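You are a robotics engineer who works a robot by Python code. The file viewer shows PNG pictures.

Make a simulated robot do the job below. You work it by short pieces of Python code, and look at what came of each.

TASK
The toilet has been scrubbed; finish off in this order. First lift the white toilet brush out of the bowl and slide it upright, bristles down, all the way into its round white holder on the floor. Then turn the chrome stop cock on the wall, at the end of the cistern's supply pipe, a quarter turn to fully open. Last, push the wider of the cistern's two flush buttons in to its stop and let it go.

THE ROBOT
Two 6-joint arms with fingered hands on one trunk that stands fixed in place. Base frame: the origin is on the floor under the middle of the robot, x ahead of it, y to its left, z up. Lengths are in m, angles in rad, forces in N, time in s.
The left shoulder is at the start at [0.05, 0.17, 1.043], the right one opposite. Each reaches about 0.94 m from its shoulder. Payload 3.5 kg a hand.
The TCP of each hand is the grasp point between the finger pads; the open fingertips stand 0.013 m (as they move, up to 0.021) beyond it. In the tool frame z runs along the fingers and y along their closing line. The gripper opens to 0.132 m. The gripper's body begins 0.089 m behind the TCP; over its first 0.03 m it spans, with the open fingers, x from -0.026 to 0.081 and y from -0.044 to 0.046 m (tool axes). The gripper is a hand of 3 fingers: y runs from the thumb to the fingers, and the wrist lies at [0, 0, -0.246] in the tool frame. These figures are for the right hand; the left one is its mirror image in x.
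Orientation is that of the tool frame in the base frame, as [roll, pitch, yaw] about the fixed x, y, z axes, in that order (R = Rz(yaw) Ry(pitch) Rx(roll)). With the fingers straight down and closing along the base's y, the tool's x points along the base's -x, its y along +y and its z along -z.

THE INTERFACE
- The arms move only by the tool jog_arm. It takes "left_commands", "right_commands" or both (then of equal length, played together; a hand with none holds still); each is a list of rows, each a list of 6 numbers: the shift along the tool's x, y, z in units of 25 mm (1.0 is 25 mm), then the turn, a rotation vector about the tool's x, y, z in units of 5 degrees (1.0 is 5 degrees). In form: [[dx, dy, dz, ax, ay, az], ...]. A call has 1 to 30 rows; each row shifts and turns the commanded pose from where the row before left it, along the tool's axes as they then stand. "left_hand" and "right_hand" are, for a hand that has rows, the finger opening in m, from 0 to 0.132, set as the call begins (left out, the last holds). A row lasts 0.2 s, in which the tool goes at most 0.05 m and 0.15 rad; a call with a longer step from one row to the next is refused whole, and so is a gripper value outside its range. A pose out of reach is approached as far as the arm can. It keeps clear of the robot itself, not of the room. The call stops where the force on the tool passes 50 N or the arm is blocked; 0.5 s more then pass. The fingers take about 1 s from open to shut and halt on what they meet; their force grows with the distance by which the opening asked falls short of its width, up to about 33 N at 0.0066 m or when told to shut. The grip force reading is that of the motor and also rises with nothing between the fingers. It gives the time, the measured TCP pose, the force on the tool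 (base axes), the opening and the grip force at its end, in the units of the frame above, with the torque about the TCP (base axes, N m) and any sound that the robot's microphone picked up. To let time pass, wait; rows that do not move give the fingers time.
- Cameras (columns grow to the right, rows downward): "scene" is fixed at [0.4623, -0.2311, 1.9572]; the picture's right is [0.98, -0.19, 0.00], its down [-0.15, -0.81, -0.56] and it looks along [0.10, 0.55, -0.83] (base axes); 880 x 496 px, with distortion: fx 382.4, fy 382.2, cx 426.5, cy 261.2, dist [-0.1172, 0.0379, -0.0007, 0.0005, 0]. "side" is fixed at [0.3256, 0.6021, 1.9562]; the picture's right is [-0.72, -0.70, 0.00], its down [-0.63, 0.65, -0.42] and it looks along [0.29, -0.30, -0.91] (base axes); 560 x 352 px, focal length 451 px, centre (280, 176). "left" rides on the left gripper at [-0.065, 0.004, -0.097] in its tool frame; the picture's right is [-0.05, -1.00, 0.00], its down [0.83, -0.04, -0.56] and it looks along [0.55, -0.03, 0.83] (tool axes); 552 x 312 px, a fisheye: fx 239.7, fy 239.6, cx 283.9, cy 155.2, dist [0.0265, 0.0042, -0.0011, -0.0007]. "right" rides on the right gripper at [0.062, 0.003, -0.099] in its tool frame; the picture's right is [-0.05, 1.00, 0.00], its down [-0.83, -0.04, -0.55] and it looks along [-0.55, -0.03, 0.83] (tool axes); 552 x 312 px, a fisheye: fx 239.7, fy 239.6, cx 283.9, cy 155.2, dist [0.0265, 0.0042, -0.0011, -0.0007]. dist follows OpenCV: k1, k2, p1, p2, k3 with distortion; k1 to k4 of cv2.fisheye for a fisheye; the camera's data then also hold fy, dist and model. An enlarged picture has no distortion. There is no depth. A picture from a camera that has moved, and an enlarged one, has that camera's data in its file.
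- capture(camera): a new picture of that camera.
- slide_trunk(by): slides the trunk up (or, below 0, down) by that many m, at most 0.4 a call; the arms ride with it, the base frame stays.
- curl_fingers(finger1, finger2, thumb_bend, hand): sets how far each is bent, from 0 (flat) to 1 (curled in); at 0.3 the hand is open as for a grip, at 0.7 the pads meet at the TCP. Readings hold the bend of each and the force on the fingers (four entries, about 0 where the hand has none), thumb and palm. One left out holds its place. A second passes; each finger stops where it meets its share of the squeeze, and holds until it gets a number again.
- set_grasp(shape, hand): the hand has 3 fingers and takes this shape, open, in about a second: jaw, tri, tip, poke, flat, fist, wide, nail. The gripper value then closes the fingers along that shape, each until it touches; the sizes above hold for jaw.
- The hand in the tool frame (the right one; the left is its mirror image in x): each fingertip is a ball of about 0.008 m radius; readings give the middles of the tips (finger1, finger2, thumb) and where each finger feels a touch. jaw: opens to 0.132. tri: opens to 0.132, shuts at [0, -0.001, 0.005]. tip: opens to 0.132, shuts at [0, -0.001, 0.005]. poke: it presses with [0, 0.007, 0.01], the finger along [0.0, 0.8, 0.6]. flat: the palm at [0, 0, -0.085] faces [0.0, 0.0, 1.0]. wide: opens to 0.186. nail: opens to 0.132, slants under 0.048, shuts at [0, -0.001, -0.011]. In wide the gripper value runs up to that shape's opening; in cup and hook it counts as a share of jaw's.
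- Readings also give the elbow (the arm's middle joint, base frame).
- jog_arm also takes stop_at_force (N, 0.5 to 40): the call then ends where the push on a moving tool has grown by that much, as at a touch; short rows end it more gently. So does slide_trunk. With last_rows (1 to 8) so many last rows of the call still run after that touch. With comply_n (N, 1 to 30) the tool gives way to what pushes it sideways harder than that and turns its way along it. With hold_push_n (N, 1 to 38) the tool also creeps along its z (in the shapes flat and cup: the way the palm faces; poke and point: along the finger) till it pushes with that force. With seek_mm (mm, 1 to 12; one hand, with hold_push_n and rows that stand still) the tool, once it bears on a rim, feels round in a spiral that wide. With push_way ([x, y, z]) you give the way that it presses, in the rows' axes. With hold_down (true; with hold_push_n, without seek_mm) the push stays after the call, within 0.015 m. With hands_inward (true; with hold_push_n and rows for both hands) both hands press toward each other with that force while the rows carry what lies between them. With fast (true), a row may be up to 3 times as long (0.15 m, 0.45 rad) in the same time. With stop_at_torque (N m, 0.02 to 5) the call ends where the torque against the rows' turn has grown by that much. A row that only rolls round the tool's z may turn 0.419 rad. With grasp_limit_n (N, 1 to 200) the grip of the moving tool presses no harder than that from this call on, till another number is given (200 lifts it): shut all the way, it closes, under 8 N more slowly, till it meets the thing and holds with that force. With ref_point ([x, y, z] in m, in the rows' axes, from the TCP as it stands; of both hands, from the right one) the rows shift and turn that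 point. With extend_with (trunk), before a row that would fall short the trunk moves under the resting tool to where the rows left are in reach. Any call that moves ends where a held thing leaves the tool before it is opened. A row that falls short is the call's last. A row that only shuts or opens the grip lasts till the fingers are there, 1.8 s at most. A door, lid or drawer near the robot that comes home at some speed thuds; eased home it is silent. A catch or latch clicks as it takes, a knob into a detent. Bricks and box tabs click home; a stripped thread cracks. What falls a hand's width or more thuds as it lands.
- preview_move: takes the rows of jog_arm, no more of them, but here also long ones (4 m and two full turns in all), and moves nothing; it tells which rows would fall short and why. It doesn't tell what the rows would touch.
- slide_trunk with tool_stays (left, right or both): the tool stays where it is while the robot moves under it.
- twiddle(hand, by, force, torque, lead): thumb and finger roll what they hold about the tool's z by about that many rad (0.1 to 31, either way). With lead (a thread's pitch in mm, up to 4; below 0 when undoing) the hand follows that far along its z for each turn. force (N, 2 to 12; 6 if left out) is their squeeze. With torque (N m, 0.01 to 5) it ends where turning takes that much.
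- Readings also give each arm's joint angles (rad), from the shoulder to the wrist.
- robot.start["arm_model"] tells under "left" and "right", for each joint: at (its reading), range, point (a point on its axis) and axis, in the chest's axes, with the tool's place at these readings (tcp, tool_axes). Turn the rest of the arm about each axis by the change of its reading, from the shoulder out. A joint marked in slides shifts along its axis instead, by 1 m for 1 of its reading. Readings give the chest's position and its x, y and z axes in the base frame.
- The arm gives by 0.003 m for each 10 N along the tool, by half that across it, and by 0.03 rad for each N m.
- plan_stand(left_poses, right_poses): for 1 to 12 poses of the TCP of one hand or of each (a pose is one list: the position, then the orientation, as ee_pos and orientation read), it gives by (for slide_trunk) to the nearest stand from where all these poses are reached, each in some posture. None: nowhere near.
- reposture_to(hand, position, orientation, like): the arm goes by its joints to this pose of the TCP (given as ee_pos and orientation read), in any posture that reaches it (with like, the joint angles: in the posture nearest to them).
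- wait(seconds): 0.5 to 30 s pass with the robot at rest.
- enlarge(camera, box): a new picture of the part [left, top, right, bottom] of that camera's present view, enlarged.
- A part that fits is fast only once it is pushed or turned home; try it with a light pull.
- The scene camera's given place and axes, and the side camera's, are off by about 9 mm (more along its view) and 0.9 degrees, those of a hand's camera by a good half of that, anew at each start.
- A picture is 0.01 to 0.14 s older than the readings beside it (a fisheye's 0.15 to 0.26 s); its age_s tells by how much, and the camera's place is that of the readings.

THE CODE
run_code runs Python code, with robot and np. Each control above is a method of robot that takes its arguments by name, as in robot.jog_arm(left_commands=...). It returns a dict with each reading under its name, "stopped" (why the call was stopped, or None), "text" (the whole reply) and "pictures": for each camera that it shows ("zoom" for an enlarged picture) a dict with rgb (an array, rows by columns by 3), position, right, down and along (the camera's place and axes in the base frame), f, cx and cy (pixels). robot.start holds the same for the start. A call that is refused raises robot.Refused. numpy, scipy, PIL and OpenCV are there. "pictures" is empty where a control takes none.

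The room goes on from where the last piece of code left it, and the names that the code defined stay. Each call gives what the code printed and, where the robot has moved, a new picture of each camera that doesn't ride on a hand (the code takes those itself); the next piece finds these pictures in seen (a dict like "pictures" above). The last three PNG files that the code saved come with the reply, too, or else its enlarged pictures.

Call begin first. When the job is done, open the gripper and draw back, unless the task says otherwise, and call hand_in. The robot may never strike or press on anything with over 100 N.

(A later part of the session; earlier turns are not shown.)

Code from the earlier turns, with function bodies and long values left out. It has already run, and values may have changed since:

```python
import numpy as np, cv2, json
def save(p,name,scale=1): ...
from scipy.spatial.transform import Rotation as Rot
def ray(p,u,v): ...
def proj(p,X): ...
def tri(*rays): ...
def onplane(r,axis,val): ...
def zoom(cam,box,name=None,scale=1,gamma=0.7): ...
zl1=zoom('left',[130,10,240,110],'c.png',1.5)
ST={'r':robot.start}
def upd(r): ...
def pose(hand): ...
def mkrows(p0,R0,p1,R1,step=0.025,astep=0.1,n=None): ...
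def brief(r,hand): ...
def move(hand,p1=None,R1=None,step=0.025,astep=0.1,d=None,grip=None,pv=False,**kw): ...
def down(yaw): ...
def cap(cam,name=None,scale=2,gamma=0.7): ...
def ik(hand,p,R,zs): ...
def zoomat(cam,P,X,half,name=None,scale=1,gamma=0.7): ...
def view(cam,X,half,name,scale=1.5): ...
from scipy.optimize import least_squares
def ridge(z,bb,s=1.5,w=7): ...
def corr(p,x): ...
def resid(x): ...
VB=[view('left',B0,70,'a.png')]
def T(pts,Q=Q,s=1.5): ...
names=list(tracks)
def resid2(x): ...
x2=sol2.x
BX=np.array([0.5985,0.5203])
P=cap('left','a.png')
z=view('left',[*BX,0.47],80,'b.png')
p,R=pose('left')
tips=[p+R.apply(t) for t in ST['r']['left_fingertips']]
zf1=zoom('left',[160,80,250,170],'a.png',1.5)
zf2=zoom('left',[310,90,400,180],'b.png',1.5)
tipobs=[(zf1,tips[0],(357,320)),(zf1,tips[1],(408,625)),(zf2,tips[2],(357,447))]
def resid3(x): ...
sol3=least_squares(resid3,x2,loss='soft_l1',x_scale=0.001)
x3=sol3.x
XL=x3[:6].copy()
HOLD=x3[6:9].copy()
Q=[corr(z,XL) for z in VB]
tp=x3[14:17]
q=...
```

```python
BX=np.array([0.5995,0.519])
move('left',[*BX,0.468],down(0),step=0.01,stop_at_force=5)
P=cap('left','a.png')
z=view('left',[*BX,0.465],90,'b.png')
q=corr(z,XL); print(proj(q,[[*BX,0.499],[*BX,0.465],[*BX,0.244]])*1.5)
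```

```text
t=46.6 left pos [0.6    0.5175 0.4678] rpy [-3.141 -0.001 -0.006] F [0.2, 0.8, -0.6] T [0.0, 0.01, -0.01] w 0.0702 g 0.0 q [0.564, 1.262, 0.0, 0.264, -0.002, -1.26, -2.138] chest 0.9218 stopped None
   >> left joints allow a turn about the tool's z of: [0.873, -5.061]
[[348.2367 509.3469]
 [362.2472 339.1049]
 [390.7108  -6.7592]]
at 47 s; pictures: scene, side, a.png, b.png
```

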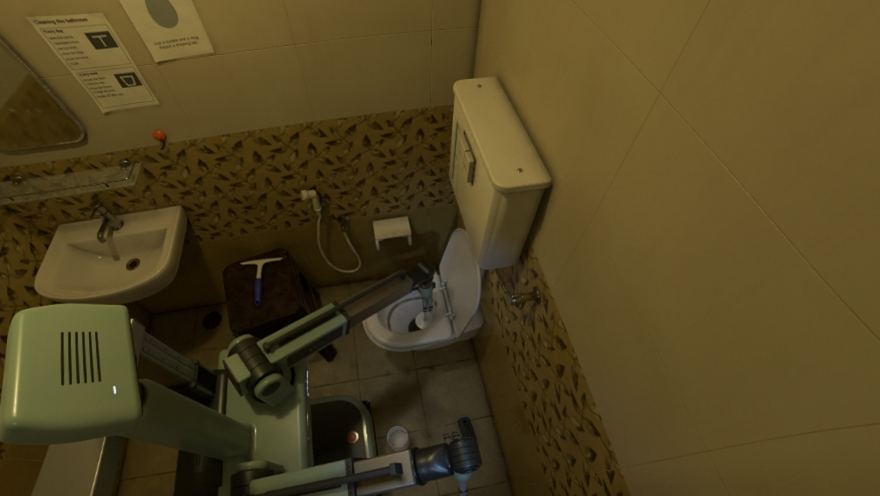

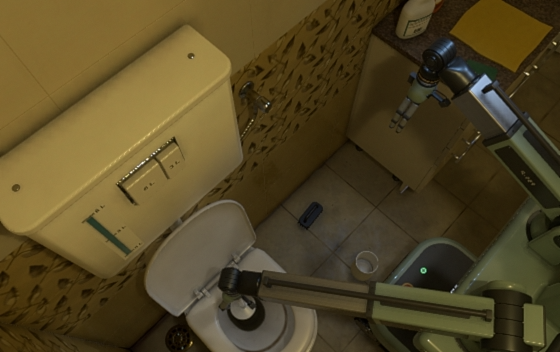

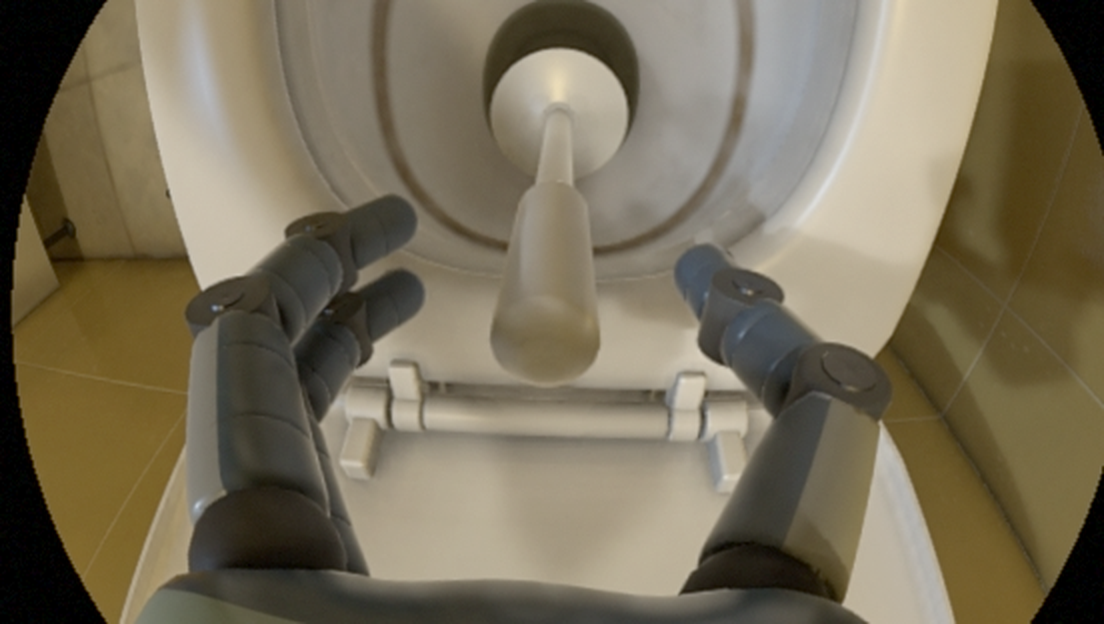

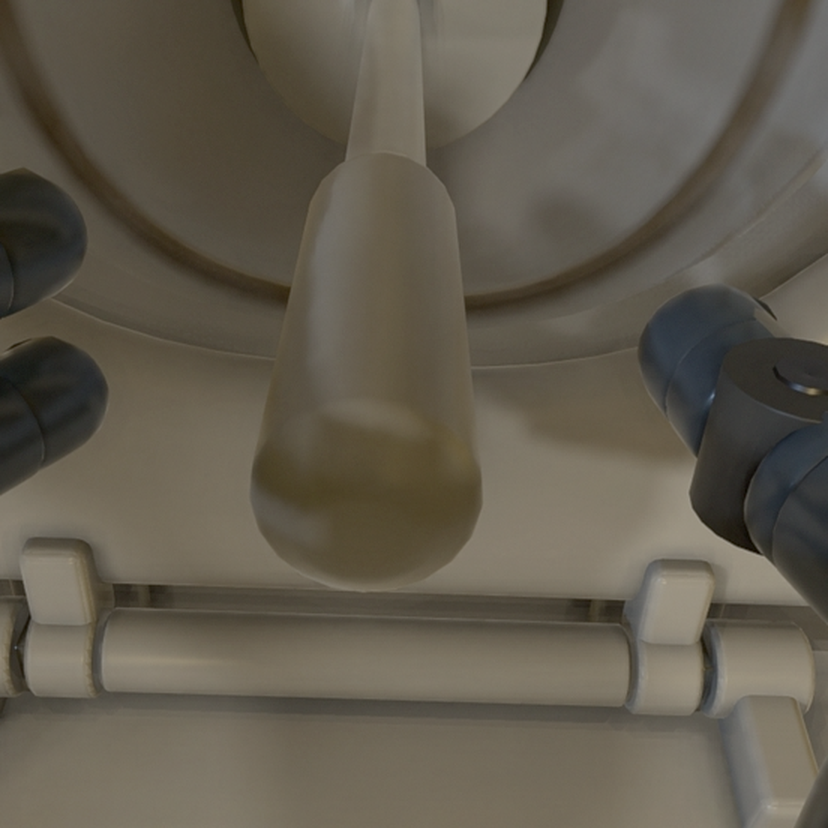

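```python
Z=[0,0,0,0,0,0]
r=upd(robot.jog_arm(left_commands=[Z]*4,left_hand=0.034)); brief(r,'left')
f0=np.array(r['left_wrist_force'])
P=cap('left','a.png')
r=upd(robot.jog_arm(left_commands=[Z]*6,left_hand=0.0,grasp_limit_n=25)); brief(r,'left')
print(r['text'])
P=cap('left','b.png')
```

```text
t=48.1 left pos [0.6    0.5175 0.4677] rpy [-3.141 -0.002 -0.006] F [-0.6, 0.2, -0.3] T [-0.03, 0.0, 0.01] w 0.034 g 0.0 q [0.564, 1.262, 0.0, 0.264, -0.002, -1.26, -2.138] chest 0.9218 stopped None
   >> left joints allow a turn about the tool's z of: [0.873, -5.061]
t=50.2 left pos [0.6    0.5175 0.4673] rpy [-3.141 -0.001 -0.006] F [-0.2, -0.8, 0.7] T [-0.05, 0.01, 0.02] w 0.0157 g 25.6 q [0.564, 1.262, 0.0, 0.264, 0.0, -1.26, -2.138] chest 0.9218 stopped None
   >> left joints allow a turn about the tool's z of: [0.873, -5.061]
time: 50.2
left_ee_pos: [0.6, 0.5175, 0.4673]
left_orientation: [-3.141, -0.001, -0.006]
left_wrist_force: [-0.2, -0.8, 0.7]
left_mean force: [0.11, 0.12, 0.01]
left_torque: [-0.05, 0.01, 0.02]
left_gripper_width: 0.0157
left_grip_force: 25.6
left_shape: jaw
left_bend: [0.66, 0.67, 0.65]
left_finger forces: [12.1, 10.8, 0.0, 0.0, 22.4, 0.1]
left_fingertips: [[-0.012, 0.0144, 0.0049], [0.0125, 0.0127, 0.0045], [0.0, -0.0167, 0.0039]]
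left_touch: [[-0.0077, 0.0101, 0.0046], [0.0084, 0.01, 0.0051], [-0.0016, -0.0103, 0.0029]]
left_joint angles: [0.564, 1.262, 0.0, 0.264, 0.0, -1.26, -2.138]
left_elbow: [0.5179, 0.4659, 0.7443]
right_ee_pos: [0.55, -0.1704, 0.8586]
right_orientation: [-3.14, -0.001, 3.141]
right_wrist_force: [0.3, -0.5, 0.2]
right_mean force: [0.06, 0.07, 0.0]
right_torque: [-0.06, 0.01, 0.0]
right_gripper_width: 0.1318
right_grip_force: 0.1
right_shape: jaw
right_bend: [0.3, 0.3, 0.3]
right_finger forces: [0.0, 0.0, 0.0, 0.1, 0.0, 0.0]
right_fingertips: [[0.0119, 0.0747, 0.005], [-0.0121, 0.0741, 0.0053], [-0.0001, -0.0745, 0.0033]]
right_joint angles: [-0.002, 1.922, 0.0, 0.113, 0.0, -1.922, -1.569]
right_elbow: [0.457, -0.1709, 1.0738]
left joints allow a turn about the tool's z of: [0.873, -5.061]
trunk travel left (down, up): [-0.408, 0.302]
chest position: [0.0005, 0.0002, 0.9218]
chest axes: [[1.0, 0.0, -0.0003], [0.0, 1.0, -0.0005], [0.0003, 0.0005, 1.0]]
at 50 s; pictures: scene, side, a.png, b.png
```

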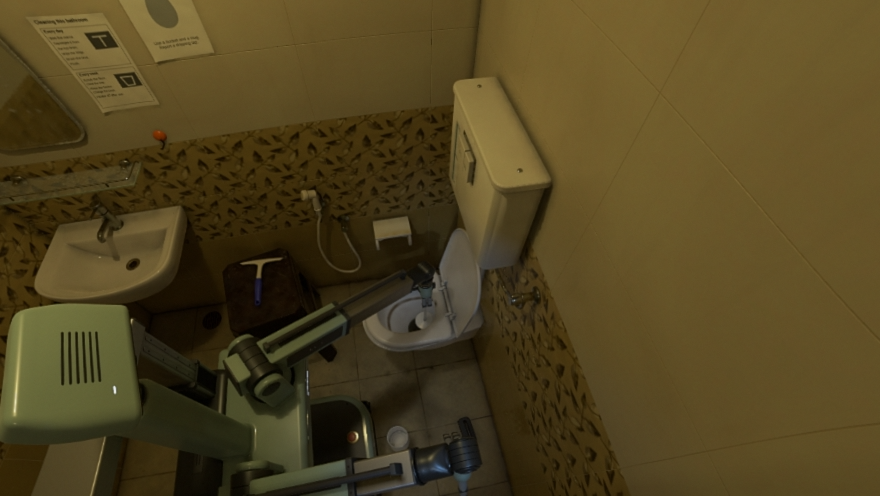

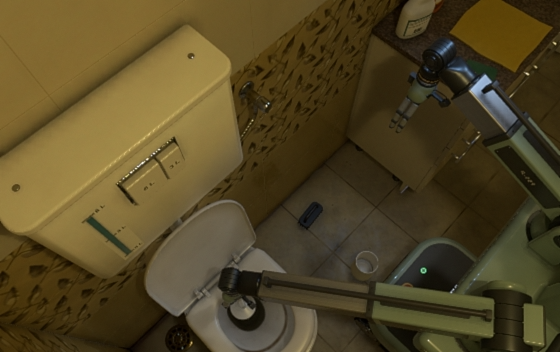

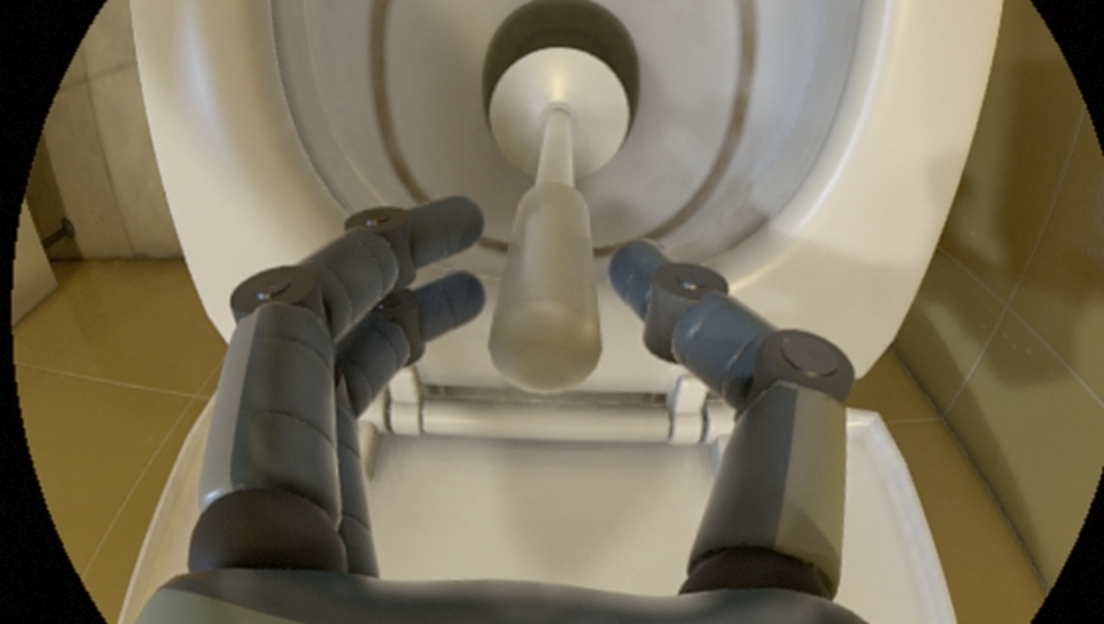

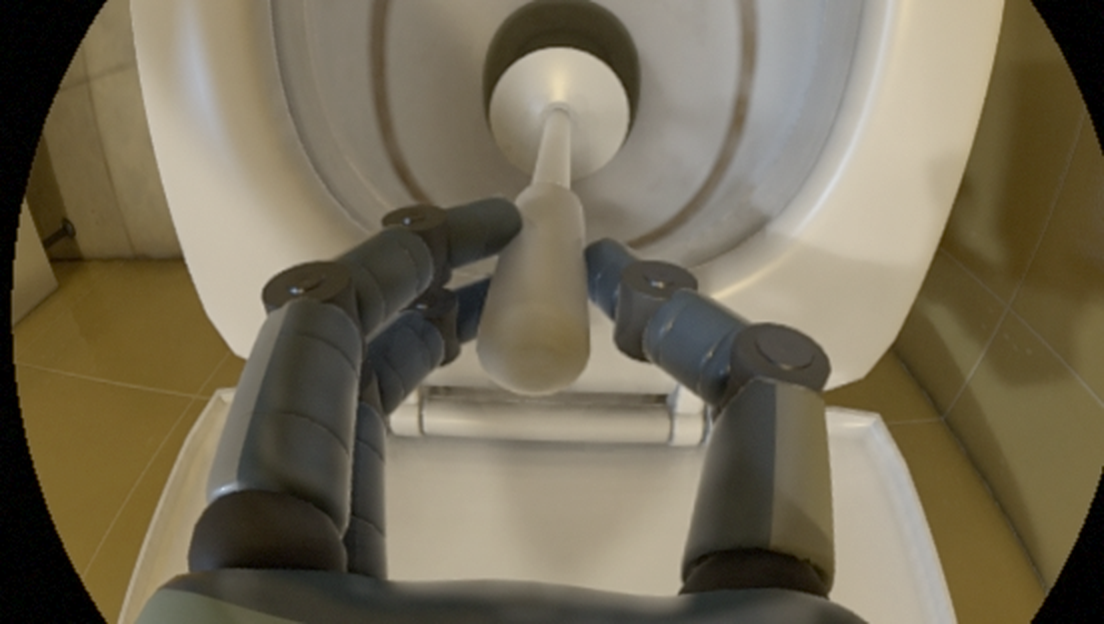

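```python
move('left',[0.595,0.519,0.53],down(0),step=0.008,stop_at_force=6)
print(ST['r']['left_touch'],ST['r']['left_finger forces'])
P=cap('left','a.png')
zz=zoom('scene',[370,270,490,350],'b.png')
```

```text
t=53.2 left pos [0.5944 0.5188 0.5296] rpy [ 3.141 -0.001  0.004] F [-0.2, 0.1, -1.1] T [-0.03, -0.03, 0.0] w 0.0155 g 25.1 q [0.571, 1.349, 0.0, 0.243, 0.0, -1.347, -2.136] chest 0.9218 stopped None
   >> left joints allow a turn about the tool's z of: [0.873, -5.061]
[[-0.0081, 0.0109, 0.0055], [0.0091, 0.0098, 0.005], [-0.0004, -0.0107, 0.0031]] [12.3, 11.3, 0.1, 0.0, 22.5, 0.0]
at 53 s; pictures: scene, side, a.png, b.png
```

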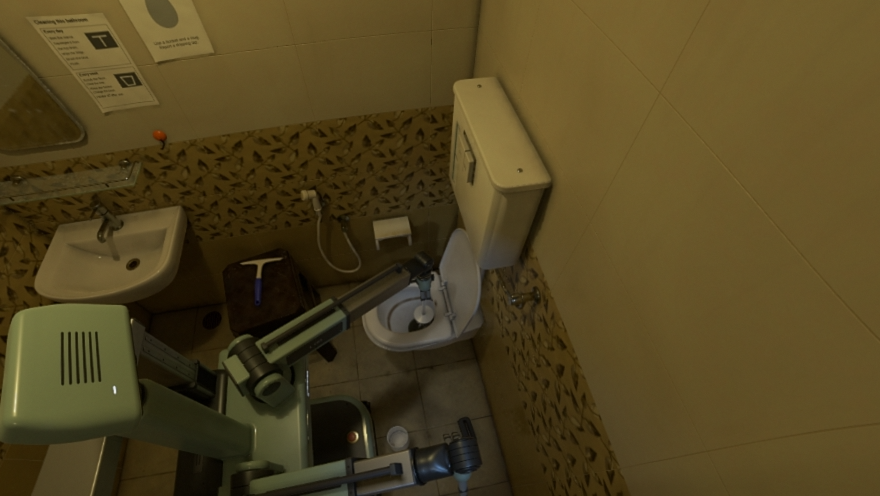

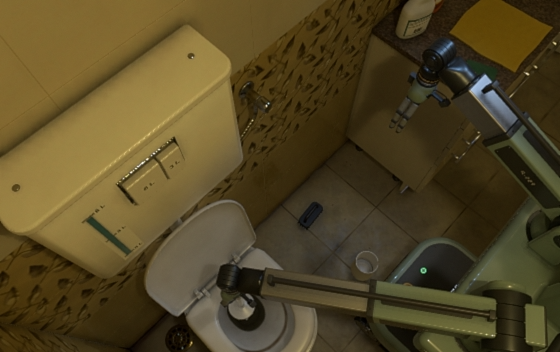

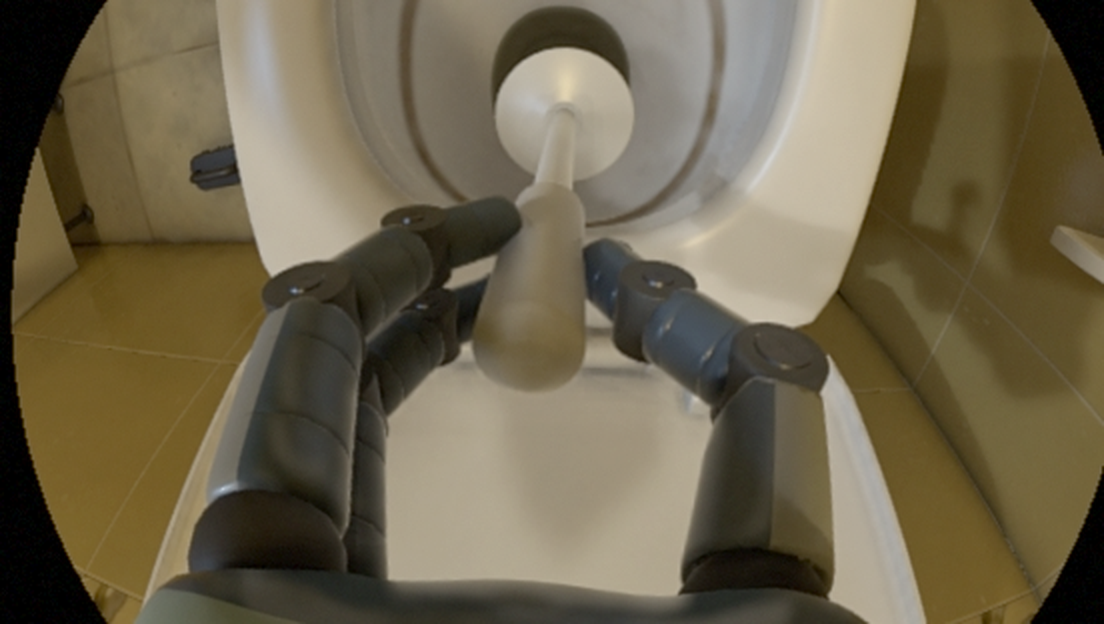

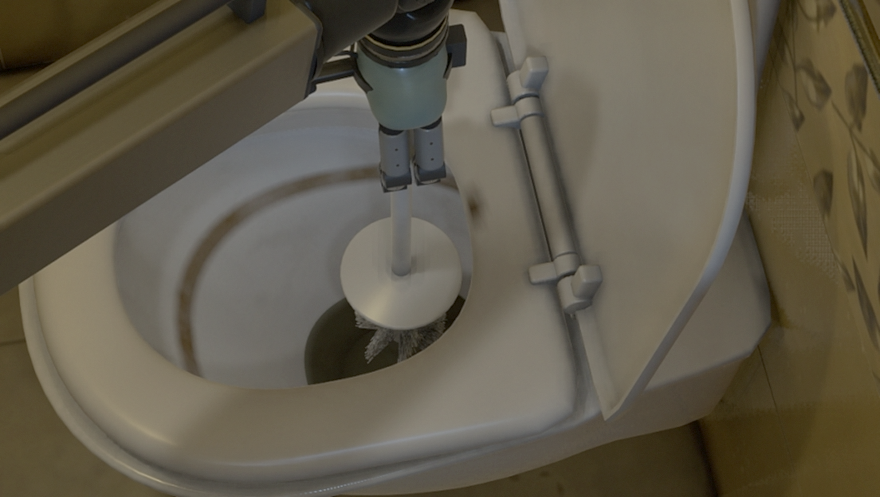

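```python
r=move('left',[0.575,0.519,0.57],down(0),step=0.008,stop_at_force=4)
if not r['stopped']: r=move('left',[0.545,0.519,0.62],down(0),step=0.008,stop_at_force=4)
if not r['stopped']: r=move('left',[0.525,0.519,0.72],down(0),step=0.008,stop_at_force=4)
P=cap('left','a.png')
zz=zoom('scene',[370,260,490,350],'b.png')
r=upd(robot.wait(seconds=3)); print(r['left_wrist_force'],r.get('left_mean force'))
zz=zoom('scene',[370,260,490,350],'c.png')
```

```text
t=55.5 left pos [0.5751 0.5189 0.5707] rpy [-3.141 -0.003 -0.005] F [-0.5, 0.0, -1.5] T [-0.01, -0.01, 0.01] w 0.0155 g 25.2 q [0.586, 1.405, 0.0, 0.22, 0.0, -1.403, -2.162] chest 0.9218 stopped None
   >> left joints allow a turn about the tool's z of: [0.698, -5.061]
t=58.3 left pos [0.5462 0.52   0.6202] rpy [-3.14  -0.002  0.003] F [-0.2, -0.3, -0.9] T [-0.03, 0.0, -0.01] w 0.0155 g 24.9 q [0.614, 1.478, 0.0, 0.188, 0.0, -1.477, -2.18] chest 0.9218 stopped None
   >> left joints allow a turn about the tool's z of: [0.698, -5.061]
t=63.0 left pos [0.5256 0.5193 0.7207] rpy [-3.141  0.006  0.005] F [0.6, 0.1, -0.6] T [0.02, 0.05, 0.0] w 0.0153 g 25.5 q [0.63, 1.646, 0.0, 0.171, -0.005, -1.649, -2.196] chest 0.9218 stopped None
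   >> left joints allow a turn about the tool's z of: [0.698, -5.061]
[-0.8, -0.1, -1.5] [-0.1, 0.04, -1.42]
at 66 s; pictures: scene, side, a.png, b.png, c.png
```

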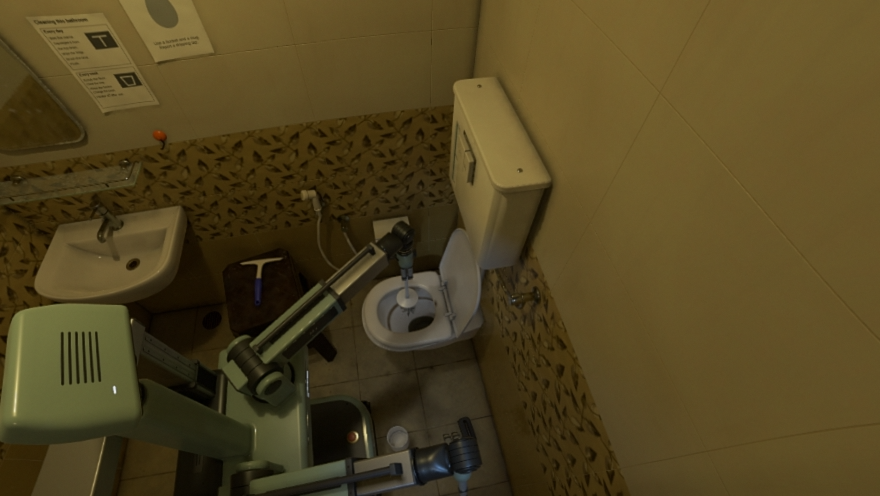

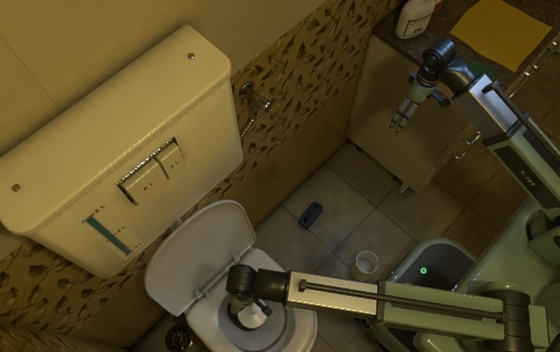

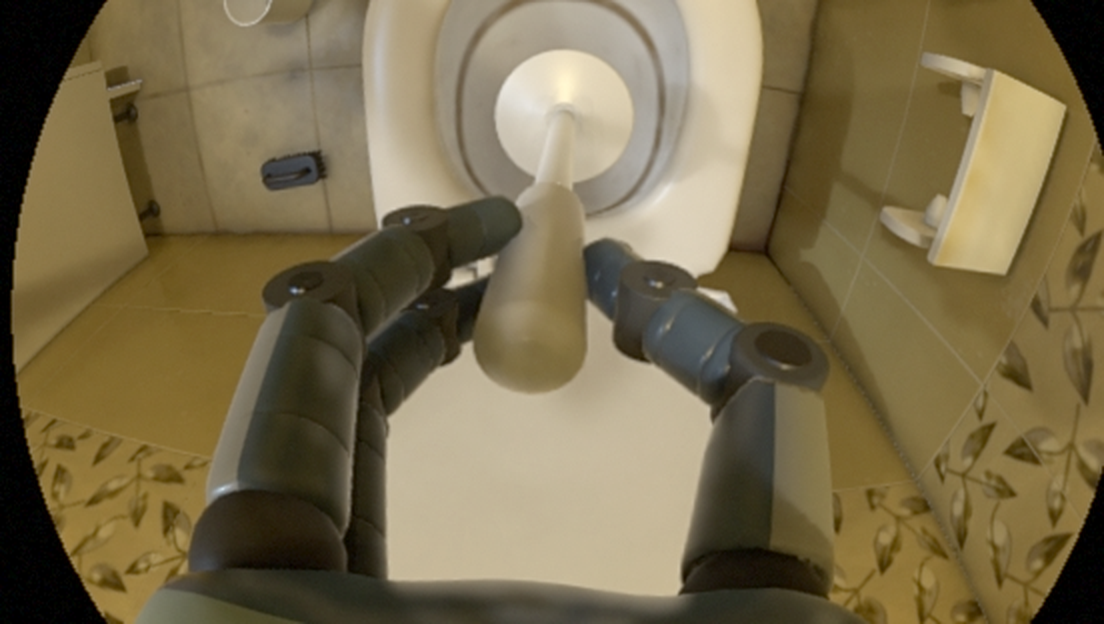

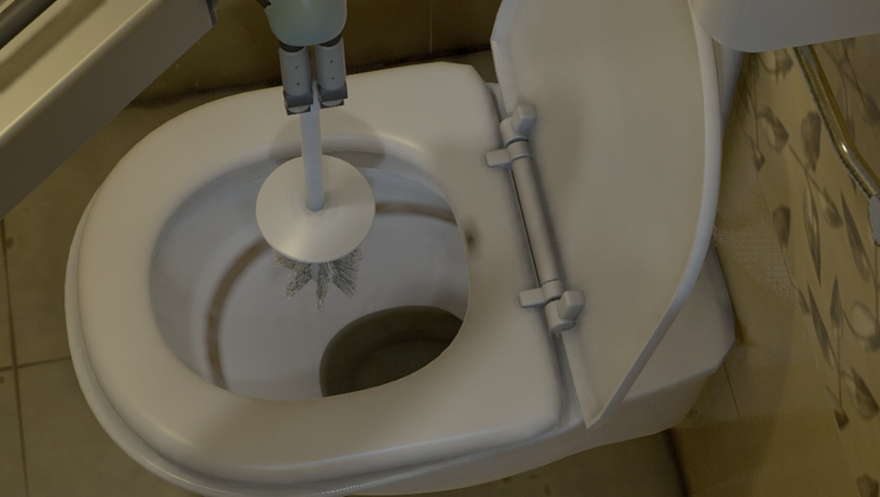

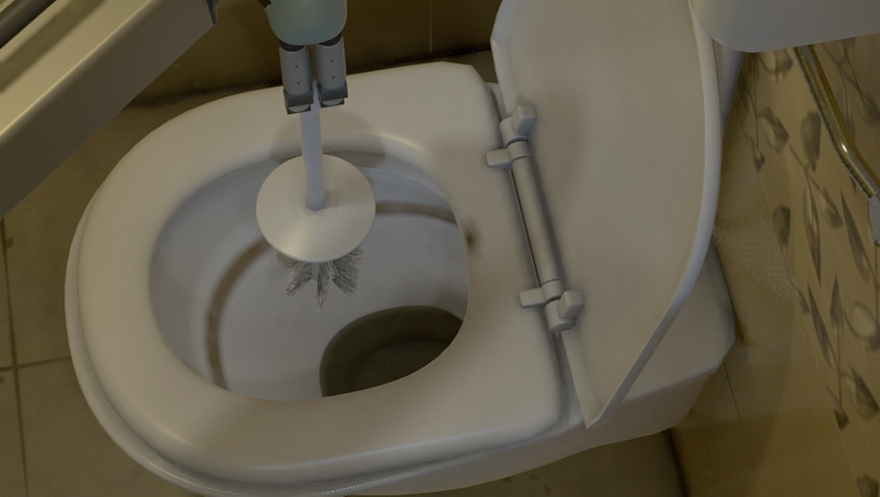

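```python
r=upd(robot.wait(seconds=8)); print(r.get('left_mean force'))
r=upd(robot.slide_trunk(by=0.12)); brief(r,'left')
move('right',[0.52,-0.10,0.62],down(255),step=0.035,astep=0.12)
p,R=pose('left')
P=cap('right','a.png')
zb1=view('right',p-[0,0,0.22],60,'b.png')
```

```text
[-0.02, 0.02, -1.34]
t=76.2 left pos [0.5255 0.5185 0.8388] rpy [-3.141  0.006  0.005] F [0.4, 0.3, -0.9] T [0.02, 0.04, 0.02] w 0.0152 g 24.8 q [0.63, 1.648, 0.0, 0.173, -0.005, -1.651, -2.197] chest 1.0404 stopped None
t=79.7 right pos [ 0.521  -0.0987  0.622 ] rpy [-3.139  0.    -1.832] F [0.4, -0.1, 0.0] T [0.02, 0.0, -0.01] w 0.1318 g 0.1 q [-0.15, 1.223, 0.0, 0.086, -0.002, -1.222, -2.731] chest 1.0405 stopped None
   >> right joints allow a turn about the tool's z of: [5.76, -0.175]
at 80 s; pictures: scene, side, a.png, b.png
```

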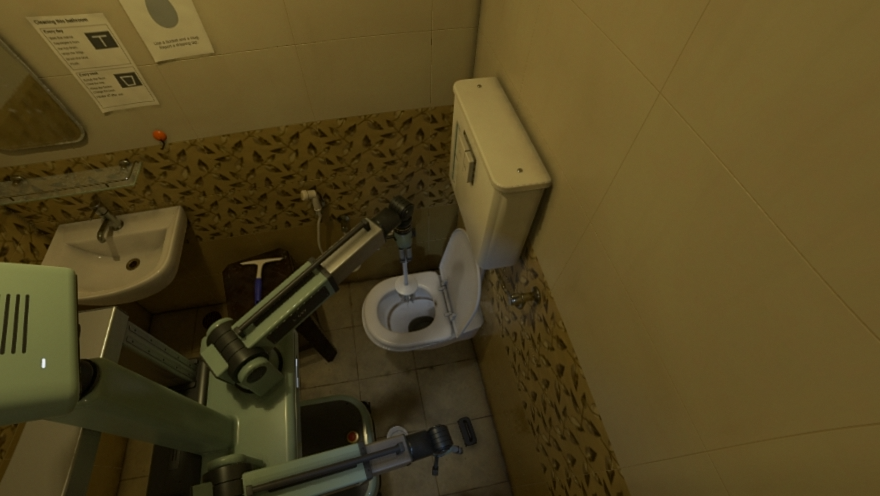

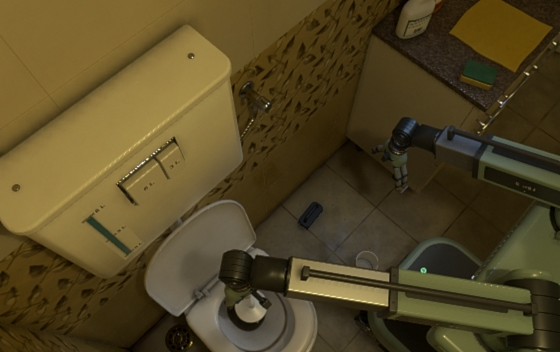

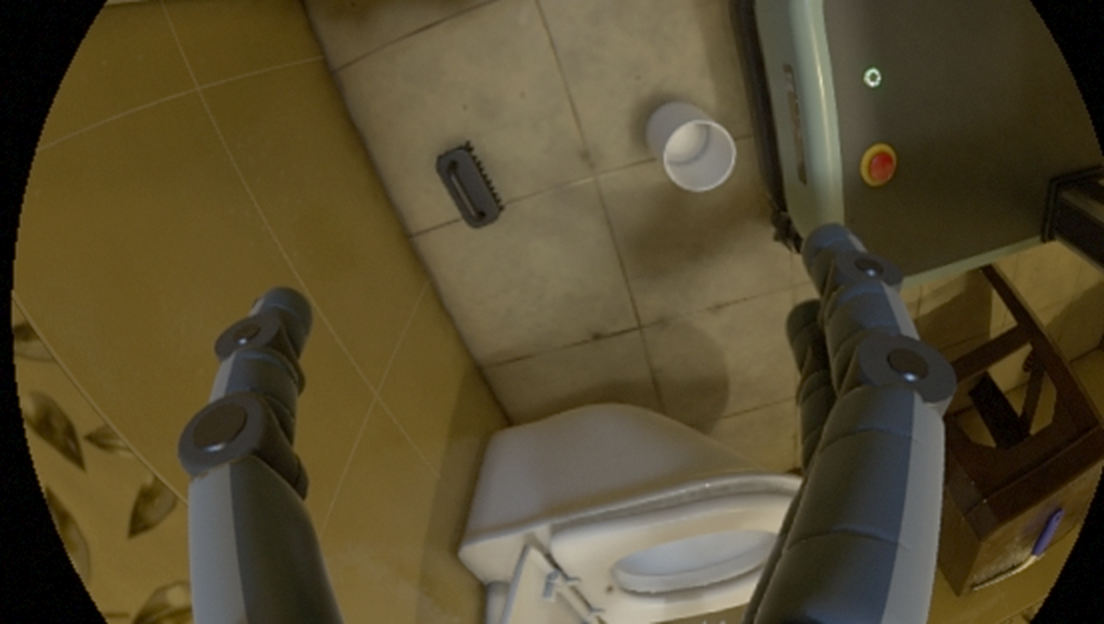

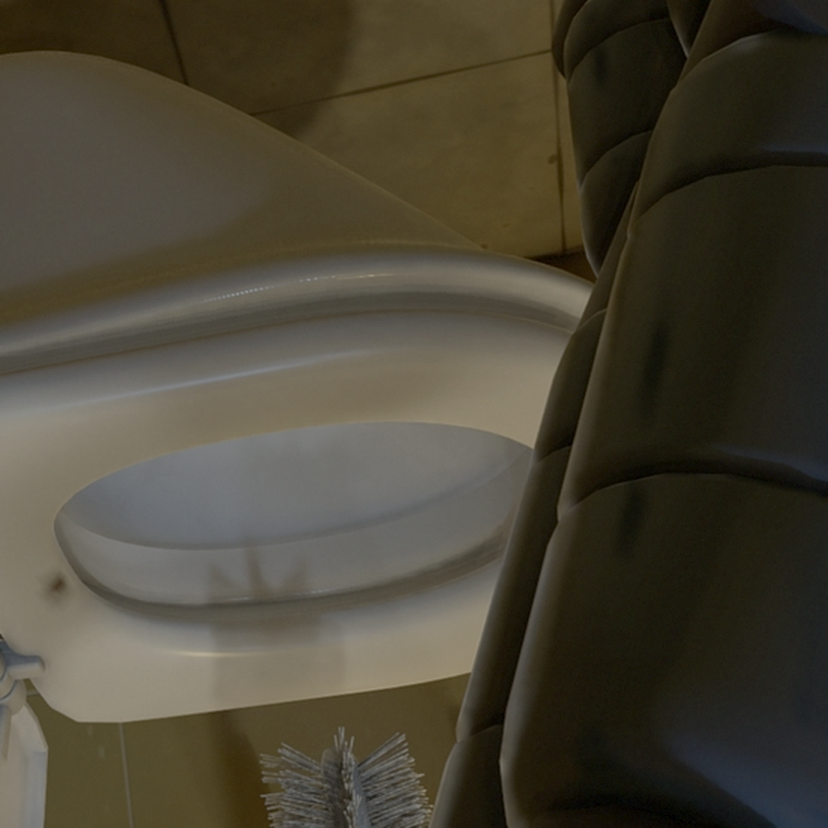

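```python
Rv=down(250)*Rot.from_euler('y',-32,degrees=True)
move('right',[0.52,-0.04,0.58],Rv,pv=True)
move('right',[0.52,-0.04,0.58],Rv,step=0.03,astep=0.1)
P=cap('right','a.png')
zb1=view('right',p-[0,0,0.25],70,'b.png')
print(proj(zb1,[p,p-[0,0,0.22],p-[0,0,0.35]])*1.5)
```

```text
right hand would fall short: row 5, 6 (row 5: joint 6 at its end (1 is at the shoulder); short by 0.004 m and 0.035 rad; another posture of the arm reaches the last pose; with extend_with the robot looks for a place from which the rows are in reach)
right fingertips at the last pose, as now bent (base frame): [[0.448, -0.021, 0.568], [0.455, -0.002, 0.581], [0.591, -0.063, 0.575]]
t=81.1 right pos [ 0.5196 -0.0537  0.59  ] rpy [-3.138  0.42  -1.901] F [0.3, 1.1, -0.3] T [0.01, -0.04, 0.01] w 0.1318 g 0.0 q [-0.049, 1.093, 0.0, 0.072, 0.476, -0.979, -3.007] chest 1.0405 stopped None
   >> right hand out of reach, approached as far as the arm can: row 5 (row 5: joint 6 at its end (1 is at the shoulder); short by 0.004 m and 0.035 rad)
   >> right joints allow a turn about the tool's z of: [5.934, 0.0]
[[ 465.7234 1063.2427]
 [ 354.3598  480.9327]
 [ 308.139   239.2482]]
at 81 s; pictures: scene, side, a.png, b.png
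```

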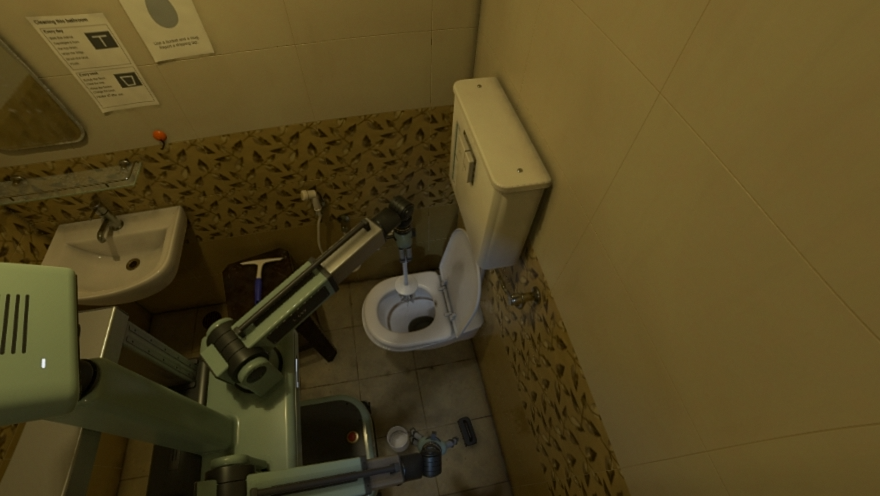

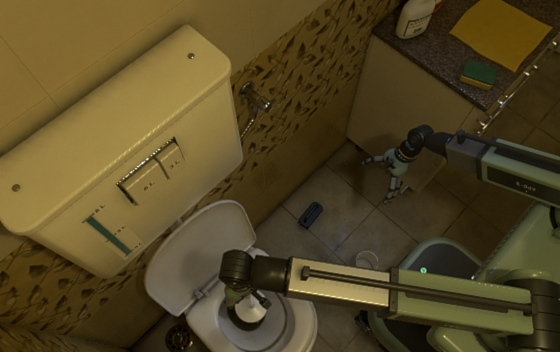

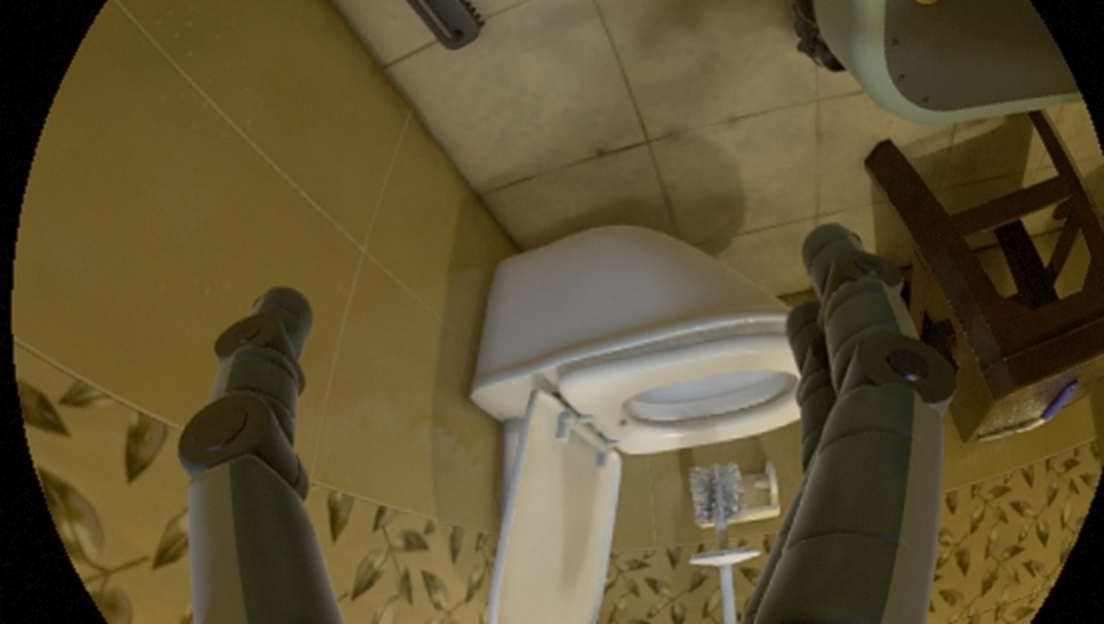

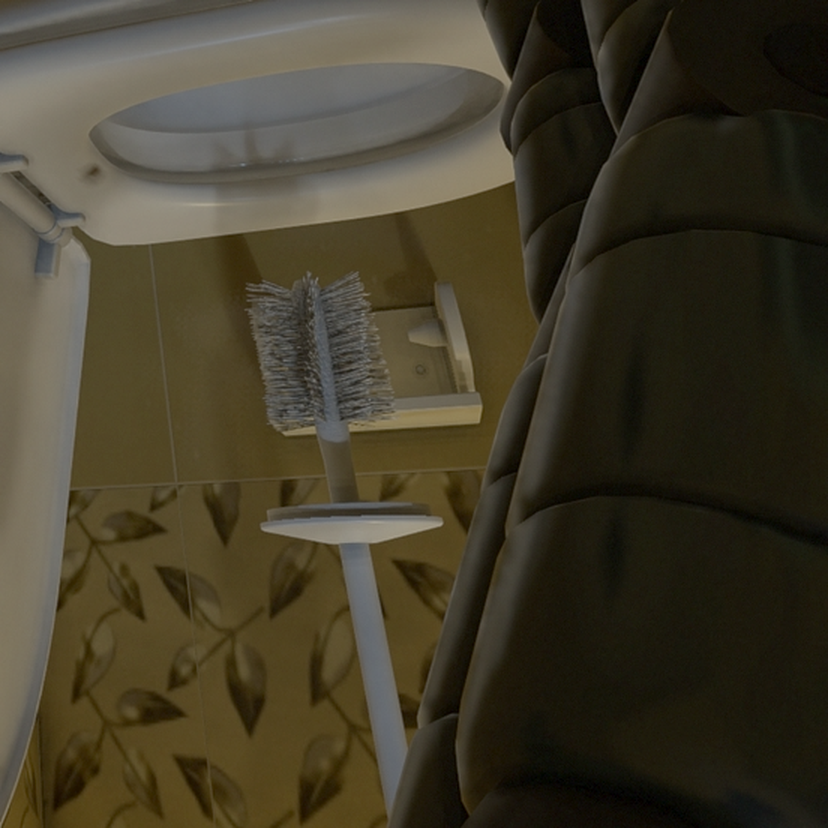

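```python
for n,uv in dict(discL=(261,526),discR=(443,521),lipL=(268,510),lipR=(430,505),headtop=(332,428),tip=(303,278),hL=(264,415),hR=(394,410),stain=(93,172),shaft=(398,790)).items():
    print(n,onplane(ray(zb1,uv[0]/1.5,uv[1]/1.5),1,0.519))
zs=ST['r']['chest position'][2]
Rv=down(255)*Rot.from_euler('y',-10,degrees=True)
print(ik('right',[0.47,-0.17,0.32],Rv,zs))
move('right',[0.52,-0.16,0.55],down(250),step=0.03)
move('right',[0.47,-0.17,0.33],Rv,pv=True)
```

```text
discL [0.5787 0.519  0.6389]
discR [0.4853 0.519  0.6392]
lipL [0.5736 0.519  0.6314]
lipR [0.4899 0.519  0.6318]
headtop [0.5319 0.519  0.5929]
tip [0.5326 0.519  0.5114]
hL [0.5679 0.519  0.5841]
hR [0.4975 0.519  0.5858]
stain [0.6565 0.519  0.4283]
shaft [0.5325 0.519  0.7491]
{'L': np.float64(0.631), 'el': np.float64(-49.3), 'pan': np.float64(-5.8), 'pitch': np.float64(40.1), 'ok': True}
t=82.6 right pos [ 0.5193 -0.1595  0.5482] rpy [ 3.138  0.008 -1.919] F [1.0, -0.1, -0.2] T [0.02, -0.03, -0.03] w 0.1318 g 0.1 q [-0.017, 1.089, 0.0, 0.11, 0.012, -1.087, -2.78] chest 1.0405 stopped None
   >> right joints allow a turn about the tool's z of: [5.76, -0.175]
right hand would fall short: row 7, 8 (row 7: joint 6 at its end (1 is at the shoulder); short by 0.013 m and 0.017 rad; another posture of the arm reaches the last pose; with extend_with the robot looks for a place from which the rows are in reach)
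right fingertips at the last pose, as now bent (base frame): [[0.397, -0.16, 0.322], [0.403, -0.137, 0.327], [0.544, -0.188, 0.326]]
at 83 s; pictures: scene, side
```

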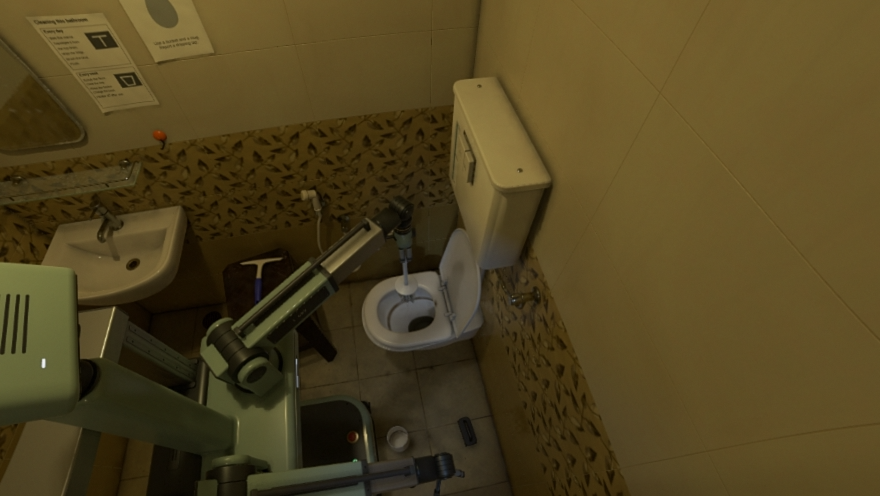

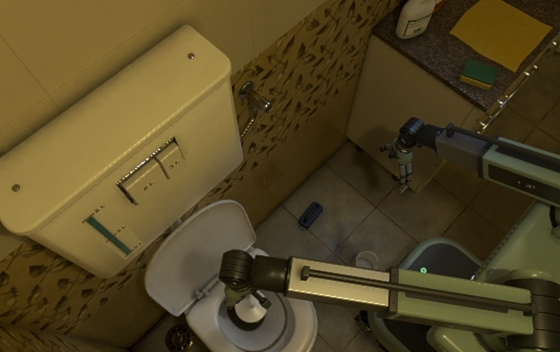

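```python
move('right',[0.48,-0.16,0.34],down(250),pv=True)
move('right',[0.48,-0.16,0.34],down(250),step=0.025)
PR=cap('right','a.png')
zh=view('right',HOLD,60,'b.png')
for p in ([0.525,0.35,0.84],[0.52,0.18,0.84],[0.47,0.10,0.66],[0.42,0.06,0.58],[0.381,0.035,0.53],[0.381,0.035,0.355]): print(p,ik('left',p,down(0),zs),ik('left',p,down(0),zs-0.02)['L'])
```

```text
every row is in reach
right fingertips at the last pose, as now bent (base frame): [[0.408, -0.145, 0.335], [0.416, -0.122, 0.335], [0.552, -0.185, 0.336]]
t=84.8 right pos [ 0.4798 -0.1591  0.341 ] rpy [ 3.14  -0.002 -1.92 ] F [-0.4, 0.4, 1.1] T [0.0, -0.02, 0.01] w 0.1318 g 0.0 q [-0.026, 0.761, 0.0, 0.206, 0.0, -0.763, -2.768] chest 1.0405 stopped None
   >> right joints allow a turn about the tool's z of: [5.76, -0.175]
[0.525, 0.35, 0.84] {'L': np.float64(0.51), 'el': np.float64(5.1), 'pan': np.float64(20.8), 'pitch': np.float64(95.1), 'ok': True} 0.512
[0.52, 0.18, 0.84] {'L': np.float64(0.472), 'el': np.float64(5.5), 'pan': np.float64(1.2), 'pitch': np.float64(95.5), 'ok': True} 0.475
[0.47, 0.1, 0.66] {'L': np.float64(0.447), 'el': np.float64(-17.5), 'pan': np.float64(-9.5), 'pitch': np.float64(72.5), 'ok': True} 0.441
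[0.42, 0.06, 0.58] {'L': np.float64(0.442), 'el': np.float64(-29.1), 'pan': np.float64(-16.6), 'pitch': np.float64(60.9), 'ok': True} 0.432
[0.381, 0.035, 0.53] {'L': np.float64(0.445), 'el': np.float64(-36.5), 'pan': np.float64(-22.2), 'pitch': np.float64(53.5), 'ok': True} 0.433
[0.381, 0.035, 0.355] {'L': np.float64(0.567), 'el': np.float64(-50.9), 'pan': np.float64(-22.2), 'pitch': np.float64(39.1), 'ok': True} 0.551
at 85 s; pictures: scene, side, a.png, b.png
```

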